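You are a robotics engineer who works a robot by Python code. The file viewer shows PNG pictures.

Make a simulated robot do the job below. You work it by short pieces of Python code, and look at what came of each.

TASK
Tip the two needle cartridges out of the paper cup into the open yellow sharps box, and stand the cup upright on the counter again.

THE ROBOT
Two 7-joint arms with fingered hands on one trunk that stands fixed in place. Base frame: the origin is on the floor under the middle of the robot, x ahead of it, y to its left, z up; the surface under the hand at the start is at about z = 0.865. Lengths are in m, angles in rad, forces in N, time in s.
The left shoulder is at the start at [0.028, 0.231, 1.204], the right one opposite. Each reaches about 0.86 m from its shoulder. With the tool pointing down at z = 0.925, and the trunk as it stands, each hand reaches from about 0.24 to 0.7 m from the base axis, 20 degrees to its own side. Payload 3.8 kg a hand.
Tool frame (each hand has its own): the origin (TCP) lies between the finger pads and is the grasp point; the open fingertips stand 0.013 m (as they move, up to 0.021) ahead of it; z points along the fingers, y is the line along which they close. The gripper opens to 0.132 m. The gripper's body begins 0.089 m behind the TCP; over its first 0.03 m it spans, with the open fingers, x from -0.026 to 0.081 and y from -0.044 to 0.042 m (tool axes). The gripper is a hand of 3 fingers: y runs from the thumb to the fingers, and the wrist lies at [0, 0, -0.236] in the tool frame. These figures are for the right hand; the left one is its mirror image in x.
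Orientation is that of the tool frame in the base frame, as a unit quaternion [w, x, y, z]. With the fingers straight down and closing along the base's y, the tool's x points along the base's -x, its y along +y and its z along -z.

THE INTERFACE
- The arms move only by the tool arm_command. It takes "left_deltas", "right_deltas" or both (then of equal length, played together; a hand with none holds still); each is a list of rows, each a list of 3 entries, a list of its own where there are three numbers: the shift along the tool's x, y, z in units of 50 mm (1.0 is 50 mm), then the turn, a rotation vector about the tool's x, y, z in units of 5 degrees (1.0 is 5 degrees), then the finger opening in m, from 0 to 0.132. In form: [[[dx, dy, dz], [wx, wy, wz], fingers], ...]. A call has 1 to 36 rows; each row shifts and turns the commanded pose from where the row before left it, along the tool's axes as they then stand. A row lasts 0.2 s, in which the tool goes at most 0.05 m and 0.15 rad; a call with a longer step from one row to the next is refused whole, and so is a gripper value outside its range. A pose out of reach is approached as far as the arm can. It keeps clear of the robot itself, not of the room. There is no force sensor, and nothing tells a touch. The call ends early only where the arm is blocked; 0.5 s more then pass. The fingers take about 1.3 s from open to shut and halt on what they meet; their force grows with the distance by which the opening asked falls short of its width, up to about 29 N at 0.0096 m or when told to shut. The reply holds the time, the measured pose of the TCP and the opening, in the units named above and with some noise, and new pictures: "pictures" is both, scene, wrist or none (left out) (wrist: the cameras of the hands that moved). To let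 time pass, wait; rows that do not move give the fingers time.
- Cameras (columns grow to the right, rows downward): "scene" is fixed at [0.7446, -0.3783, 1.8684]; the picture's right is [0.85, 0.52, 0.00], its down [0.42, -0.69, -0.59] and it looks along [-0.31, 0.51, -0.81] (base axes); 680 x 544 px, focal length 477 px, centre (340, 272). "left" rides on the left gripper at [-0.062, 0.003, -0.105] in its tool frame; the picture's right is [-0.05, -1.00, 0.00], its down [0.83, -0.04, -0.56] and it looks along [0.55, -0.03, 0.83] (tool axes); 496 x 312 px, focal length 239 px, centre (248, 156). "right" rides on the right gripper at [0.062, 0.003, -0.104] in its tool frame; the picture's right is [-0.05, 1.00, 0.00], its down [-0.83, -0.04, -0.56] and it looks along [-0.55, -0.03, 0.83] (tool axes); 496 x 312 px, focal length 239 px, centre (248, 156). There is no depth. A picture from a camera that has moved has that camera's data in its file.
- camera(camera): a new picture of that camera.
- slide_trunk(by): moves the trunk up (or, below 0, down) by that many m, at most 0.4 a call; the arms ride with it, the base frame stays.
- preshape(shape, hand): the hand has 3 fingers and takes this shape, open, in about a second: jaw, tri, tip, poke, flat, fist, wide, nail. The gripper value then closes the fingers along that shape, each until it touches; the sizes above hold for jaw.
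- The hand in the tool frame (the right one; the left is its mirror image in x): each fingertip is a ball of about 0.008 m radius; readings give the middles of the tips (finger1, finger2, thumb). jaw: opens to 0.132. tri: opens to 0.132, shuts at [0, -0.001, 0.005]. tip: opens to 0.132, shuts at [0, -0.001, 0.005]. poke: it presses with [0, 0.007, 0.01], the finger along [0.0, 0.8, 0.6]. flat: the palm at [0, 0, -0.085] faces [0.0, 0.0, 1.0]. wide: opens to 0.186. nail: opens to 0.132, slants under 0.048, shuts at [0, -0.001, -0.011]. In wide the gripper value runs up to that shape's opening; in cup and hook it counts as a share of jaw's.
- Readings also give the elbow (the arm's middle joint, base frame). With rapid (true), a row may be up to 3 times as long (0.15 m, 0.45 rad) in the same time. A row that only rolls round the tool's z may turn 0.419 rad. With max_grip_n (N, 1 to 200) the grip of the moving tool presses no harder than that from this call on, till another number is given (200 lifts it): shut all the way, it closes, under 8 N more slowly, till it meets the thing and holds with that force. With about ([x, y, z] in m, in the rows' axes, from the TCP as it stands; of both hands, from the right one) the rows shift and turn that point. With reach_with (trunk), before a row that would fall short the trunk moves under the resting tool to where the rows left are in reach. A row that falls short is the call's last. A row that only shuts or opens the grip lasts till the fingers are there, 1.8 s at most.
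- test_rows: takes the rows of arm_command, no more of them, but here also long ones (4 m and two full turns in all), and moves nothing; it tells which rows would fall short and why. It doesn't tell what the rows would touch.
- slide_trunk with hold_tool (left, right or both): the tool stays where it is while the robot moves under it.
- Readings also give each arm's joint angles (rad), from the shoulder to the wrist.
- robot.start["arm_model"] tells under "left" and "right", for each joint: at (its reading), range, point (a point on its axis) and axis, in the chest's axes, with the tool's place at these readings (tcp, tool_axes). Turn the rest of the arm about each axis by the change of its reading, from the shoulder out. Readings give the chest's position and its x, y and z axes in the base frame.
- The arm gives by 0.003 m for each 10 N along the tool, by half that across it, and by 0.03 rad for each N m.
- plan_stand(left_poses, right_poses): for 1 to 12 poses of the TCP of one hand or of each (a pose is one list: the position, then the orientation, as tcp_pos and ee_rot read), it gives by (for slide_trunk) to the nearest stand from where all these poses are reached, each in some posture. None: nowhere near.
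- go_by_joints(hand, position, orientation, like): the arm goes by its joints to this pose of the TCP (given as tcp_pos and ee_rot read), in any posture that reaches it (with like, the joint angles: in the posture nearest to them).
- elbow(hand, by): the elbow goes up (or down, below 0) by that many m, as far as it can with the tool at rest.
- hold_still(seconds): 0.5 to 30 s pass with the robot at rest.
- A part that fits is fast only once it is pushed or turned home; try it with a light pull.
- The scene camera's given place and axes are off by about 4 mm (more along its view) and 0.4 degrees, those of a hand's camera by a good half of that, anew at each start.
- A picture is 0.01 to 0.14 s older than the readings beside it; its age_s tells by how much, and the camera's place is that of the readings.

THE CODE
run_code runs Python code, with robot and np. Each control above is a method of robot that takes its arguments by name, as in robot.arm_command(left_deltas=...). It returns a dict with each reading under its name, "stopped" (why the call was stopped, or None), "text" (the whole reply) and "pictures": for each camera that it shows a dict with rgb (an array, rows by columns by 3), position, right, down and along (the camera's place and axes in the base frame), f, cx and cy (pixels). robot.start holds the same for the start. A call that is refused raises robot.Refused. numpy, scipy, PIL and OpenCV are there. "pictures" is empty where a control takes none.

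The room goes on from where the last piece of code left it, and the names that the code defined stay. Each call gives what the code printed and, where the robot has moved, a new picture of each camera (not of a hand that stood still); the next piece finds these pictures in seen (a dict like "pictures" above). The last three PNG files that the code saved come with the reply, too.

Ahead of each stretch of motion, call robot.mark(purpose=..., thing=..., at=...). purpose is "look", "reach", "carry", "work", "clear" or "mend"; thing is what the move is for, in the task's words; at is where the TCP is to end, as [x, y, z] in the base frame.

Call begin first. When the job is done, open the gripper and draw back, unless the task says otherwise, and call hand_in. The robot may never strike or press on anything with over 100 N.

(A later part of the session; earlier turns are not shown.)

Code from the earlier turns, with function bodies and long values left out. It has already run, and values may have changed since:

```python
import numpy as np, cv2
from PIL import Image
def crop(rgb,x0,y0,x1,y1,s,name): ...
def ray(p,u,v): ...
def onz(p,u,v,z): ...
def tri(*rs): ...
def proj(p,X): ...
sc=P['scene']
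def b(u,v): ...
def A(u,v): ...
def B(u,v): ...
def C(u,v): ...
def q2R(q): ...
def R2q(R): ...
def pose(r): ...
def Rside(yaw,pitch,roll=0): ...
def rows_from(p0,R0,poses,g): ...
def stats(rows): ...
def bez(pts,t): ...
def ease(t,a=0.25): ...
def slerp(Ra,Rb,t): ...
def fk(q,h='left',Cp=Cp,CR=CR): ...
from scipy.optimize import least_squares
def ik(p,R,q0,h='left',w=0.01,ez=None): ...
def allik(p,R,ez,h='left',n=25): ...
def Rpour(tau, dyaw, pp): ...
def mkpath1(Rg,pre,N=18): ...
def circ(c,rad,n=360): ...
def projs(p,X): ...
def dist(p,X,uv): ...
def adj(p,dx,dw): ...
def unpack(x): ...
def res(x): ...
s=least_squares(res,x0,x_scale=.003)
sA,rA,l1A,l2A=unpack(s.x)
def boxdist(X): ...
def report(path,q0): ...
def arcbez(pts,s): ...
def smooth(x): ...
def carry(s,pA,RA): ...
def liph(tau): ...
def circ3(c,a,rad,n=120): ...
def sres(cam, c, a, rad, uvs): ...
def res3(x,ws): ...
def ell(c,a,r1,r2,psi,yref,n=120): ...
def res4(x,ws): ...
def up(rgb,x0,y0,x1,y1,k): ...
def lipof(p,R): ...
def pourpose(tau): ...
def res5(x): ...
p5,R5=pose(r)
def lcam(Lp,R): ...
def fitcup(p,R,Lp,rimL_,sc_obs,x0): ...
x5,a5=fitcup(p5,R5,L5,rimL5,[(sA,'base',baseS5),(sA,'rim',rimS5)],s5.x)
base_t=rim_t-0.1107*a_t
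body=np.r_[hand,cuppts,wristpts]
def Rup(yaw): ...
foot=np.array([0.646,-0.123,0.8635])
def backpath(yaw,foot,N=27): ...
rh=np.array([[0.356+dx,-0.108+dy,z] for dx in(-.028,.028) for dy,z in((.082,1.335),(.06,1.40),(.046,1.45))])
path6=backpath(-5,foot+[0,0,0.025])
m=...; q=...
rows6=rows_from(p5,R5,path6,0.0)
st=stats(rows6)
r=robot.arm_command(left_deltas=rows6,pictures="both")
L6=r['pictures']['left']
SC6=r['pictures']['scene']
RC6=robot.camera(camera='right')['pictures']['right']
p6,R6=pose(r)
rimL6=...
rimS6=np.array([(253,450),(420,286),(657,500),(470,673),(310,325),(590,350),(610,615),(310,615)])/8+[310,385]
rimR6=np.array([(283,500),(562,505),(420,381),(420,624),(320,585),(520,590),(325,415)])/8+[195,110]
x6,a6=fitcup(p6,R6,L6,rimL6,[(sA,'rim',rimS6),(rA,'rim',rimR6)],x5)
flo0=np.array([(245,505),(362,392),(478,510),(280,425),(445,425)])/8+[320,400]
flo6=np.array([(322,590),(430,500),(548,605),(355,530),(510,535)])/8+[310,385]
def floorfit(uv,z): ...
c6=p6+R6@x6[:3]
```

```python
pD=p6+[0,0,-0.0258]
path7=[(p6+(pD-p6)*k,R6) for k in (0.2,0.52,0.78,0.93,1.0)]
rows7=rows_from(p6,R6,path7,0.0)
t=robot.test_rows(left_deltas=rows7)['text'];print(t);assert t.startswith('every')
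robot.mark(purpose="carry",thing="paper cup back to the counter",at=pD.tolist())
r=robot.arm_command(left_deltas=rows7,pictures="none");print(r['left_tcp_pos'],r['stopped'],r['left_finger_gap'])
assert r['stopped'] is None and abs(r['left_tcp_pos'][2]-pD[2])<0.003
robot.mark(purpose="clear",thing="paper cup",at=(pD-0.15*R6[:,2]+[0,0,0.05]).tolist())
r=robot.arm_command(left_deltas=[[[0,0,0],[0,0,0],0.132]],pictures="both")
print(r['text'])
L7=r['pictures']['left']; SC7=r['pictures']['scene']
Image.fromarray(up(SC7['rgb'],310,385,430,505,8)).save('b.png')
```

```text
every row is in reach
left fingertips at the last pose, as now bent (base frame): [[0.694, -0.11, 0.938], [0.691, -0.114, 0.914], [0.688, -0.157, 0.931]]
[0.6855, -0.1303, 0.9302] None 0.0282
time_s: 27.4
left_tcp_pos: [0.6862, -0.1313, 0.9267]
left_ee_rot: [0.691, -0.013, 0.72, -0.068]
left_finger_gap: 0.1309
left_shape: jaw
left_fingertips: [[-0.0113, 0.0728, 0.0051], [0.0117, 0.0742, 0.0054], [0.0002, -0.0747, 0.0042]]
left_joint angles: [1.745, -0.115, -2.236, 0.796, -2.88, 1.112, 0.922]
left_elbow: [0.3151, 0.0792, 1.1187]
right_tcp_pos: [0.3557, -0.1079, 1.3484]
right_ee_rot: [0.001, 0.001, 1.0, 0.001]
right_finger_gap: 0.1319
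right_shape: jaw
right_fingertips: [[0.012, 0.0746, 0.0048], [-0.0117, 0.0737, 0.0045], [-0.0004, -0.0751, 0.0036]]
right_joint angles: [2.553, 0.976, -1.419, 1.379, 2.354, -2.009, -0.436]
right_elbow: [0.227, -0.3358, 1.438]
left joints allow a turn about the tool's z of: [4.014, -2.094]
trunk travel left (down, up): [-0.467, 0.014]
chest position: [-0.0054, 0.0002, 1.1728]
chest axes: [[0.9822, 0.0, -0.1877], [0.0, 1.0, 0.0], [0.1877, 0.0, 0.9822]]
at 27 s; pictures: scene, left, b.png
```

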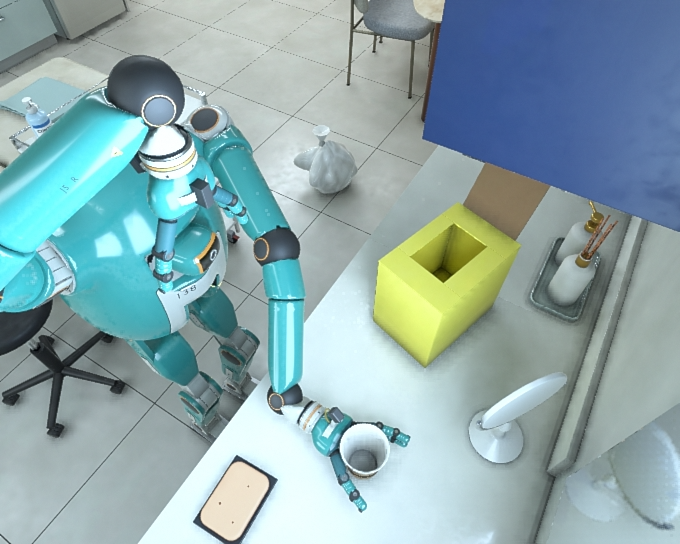

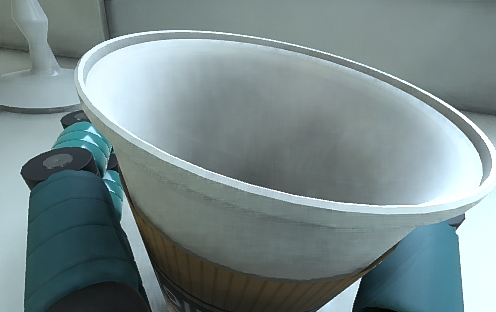

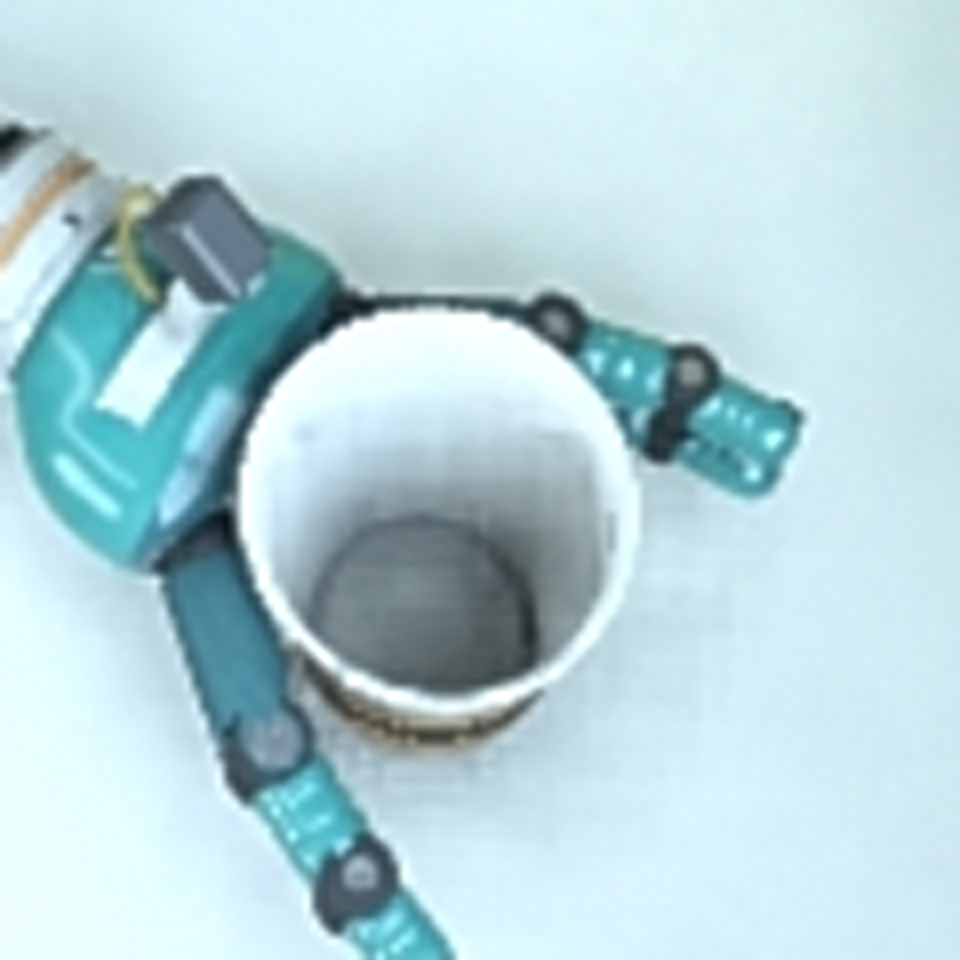

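```python
p7,R7=pose(r)
zb=R7[:,2].copy();zb[2]=0;zb/=np.linalg.norm(zb)
pEnd=p7-0.165*zb+[0,0,0.06];REnd=Rside(-6,18)
N=9
path8=[]
for i in range(N):
    e=ease((i+1)/N,0.3)
    path8.append((arcbez([p7,p7-0.11*zb+[0,0,0.004],pEnd],e),slerp(R7,REnd,smooth((e-0.25)/0.75))))
rows8=rows_from(p7,R7,path8,0.132);print(stats(rows8))
t=robot.test_rows(left_deltas=rows8)['text'];print(t);assert t.startswith('every')
robot.mark(purpose="clear",thing="paper cup",at=pEnd.tolist())
r=robot.arm_command(left_deltas=rows8,pictures="both")
print(r['text'])
SC8=r['pictures']['scene']
Image.fromarray(np.hstack([up(sc['rgb'],330,410,410,490,6),up(SC8['rgb'],330,410,410,490,6)])).save('a.png')
Image.fromarray(np.hstack([up(sc['rgb'],350,170,550,380,3),up(SC8['rgb'],350,170,550,380,3)])).save('b.png')
RC8=robot.camera(camera='right')['pictures']['right'];crop(RC8['rgb'],0,0,496,312,2,'c.png')
```

```text
(9, np.float64(0.02854608692002743), np.float64(0.09414254664551318))
every row is in reach
left fingertips at the last pose, as now bent (base frame): [[0.538, -0.045, 0.998], [0.531, -0.044, 0.975], [0.517, -0.192, 0.987]]
time_s: 29.5
left_tcp_pos: [0.5235, -0.1181, 0.9882]
left_ee_rot: [0.589, 0.044, 0.807, -0.033]
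left_finger_gap: 0.1311
left_shape: jaw
left_fingertips: [[-0.0119, 0.0741, 0.0046], [0.0117, 0.0742, 0.0054], [0.0002, -0.0747, 0.0042]]
left_joint angles: [2.173, 0.143, -2.032, 1.773, -2.552, 1.44, 0.855]
left_elbow: [0.3244, 0.1105, 1.2763]
right_tcp_pos: [0.3557, -0.108, 1.3483]
right_ee_rot: [0.001, 0.001, 1.0, 0.001]
right_finger_gap: 0.1319
right_shape: jaw
right_fingertips: [[0.012, 0.0746, 0.0048], [-0.0117, 0.0737, 0.0045], [-0.0004, -0.0751, 0.0036]]
right_joint angles: [2.557, 0.976, -1.417, 1.379, 2.356, -2.011, -0.435]
right_elbow: [0.2258, -0.3369, 1.4357]
left joints allow a turn about the tool's z of: [4.538, -2.443]
trunk travel left (down, up): [-0.467, 0.014]
chest position: [-0.0043, 0.0005, 1.1699]
chest axes: [[0.9816, 0.0, -0.1911], [0.0, 1.0, 0.0], [0.1911, 0.0, 0.9816]]
at 30 s; pictures: scene, left, a.png, b.png, c.png
```

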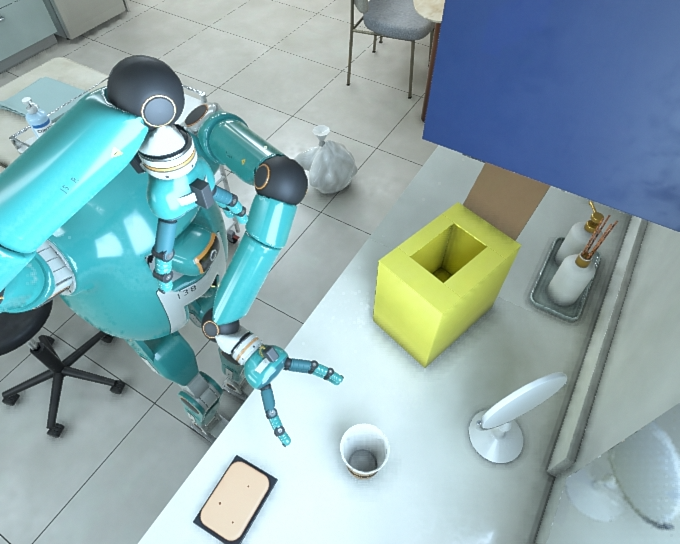

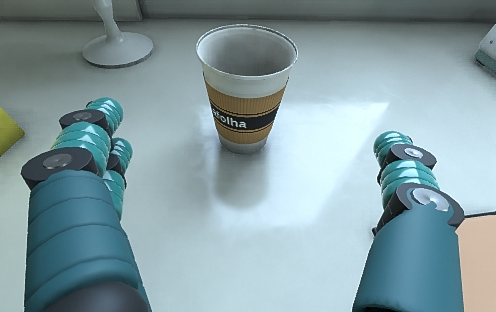

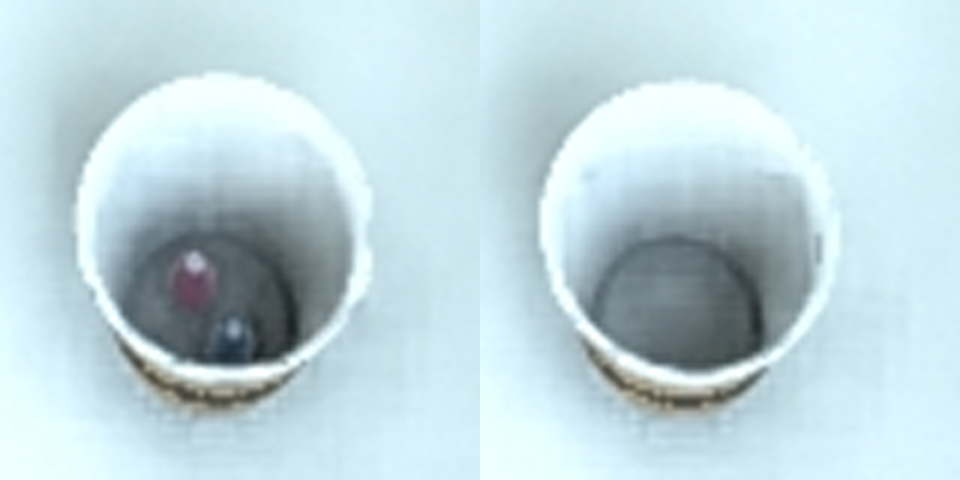

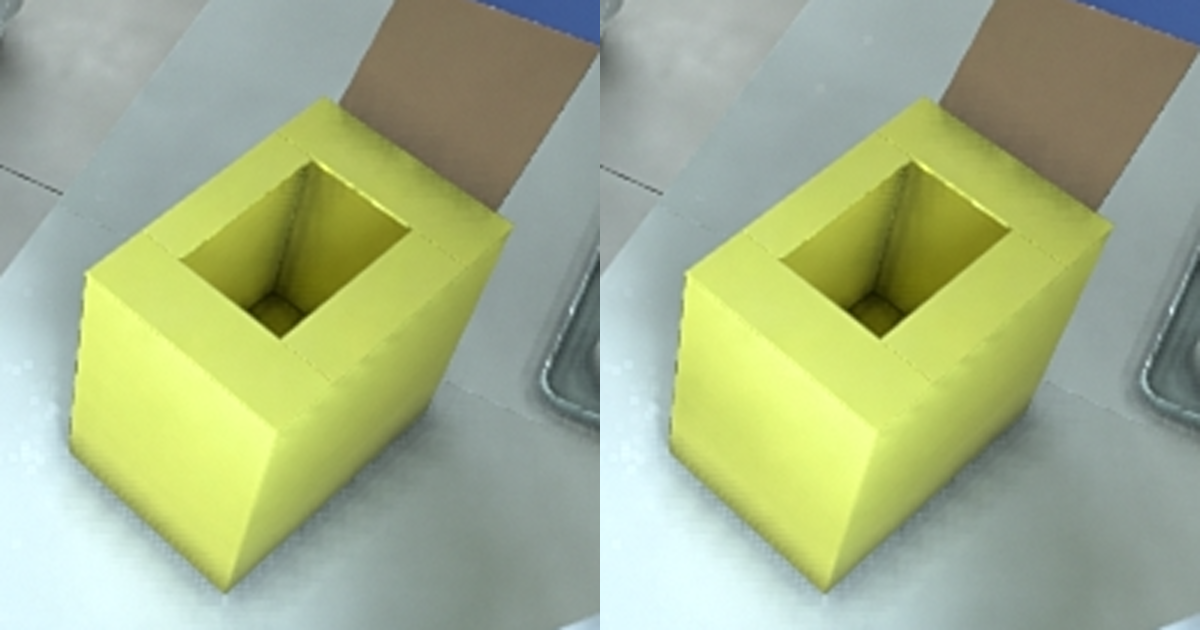

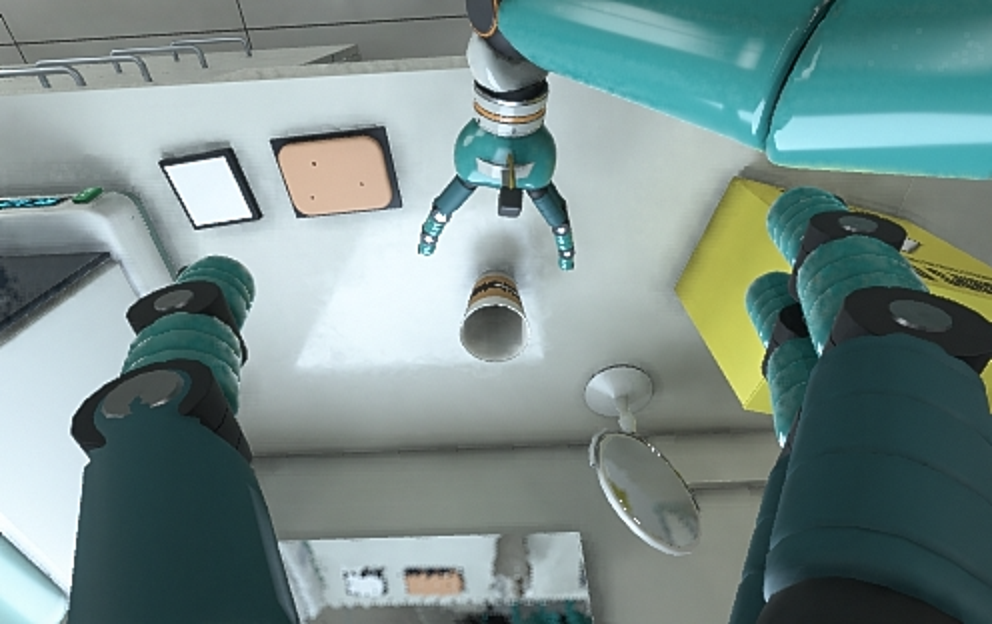

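Request:
hand_in()

```text
Handed in.
```

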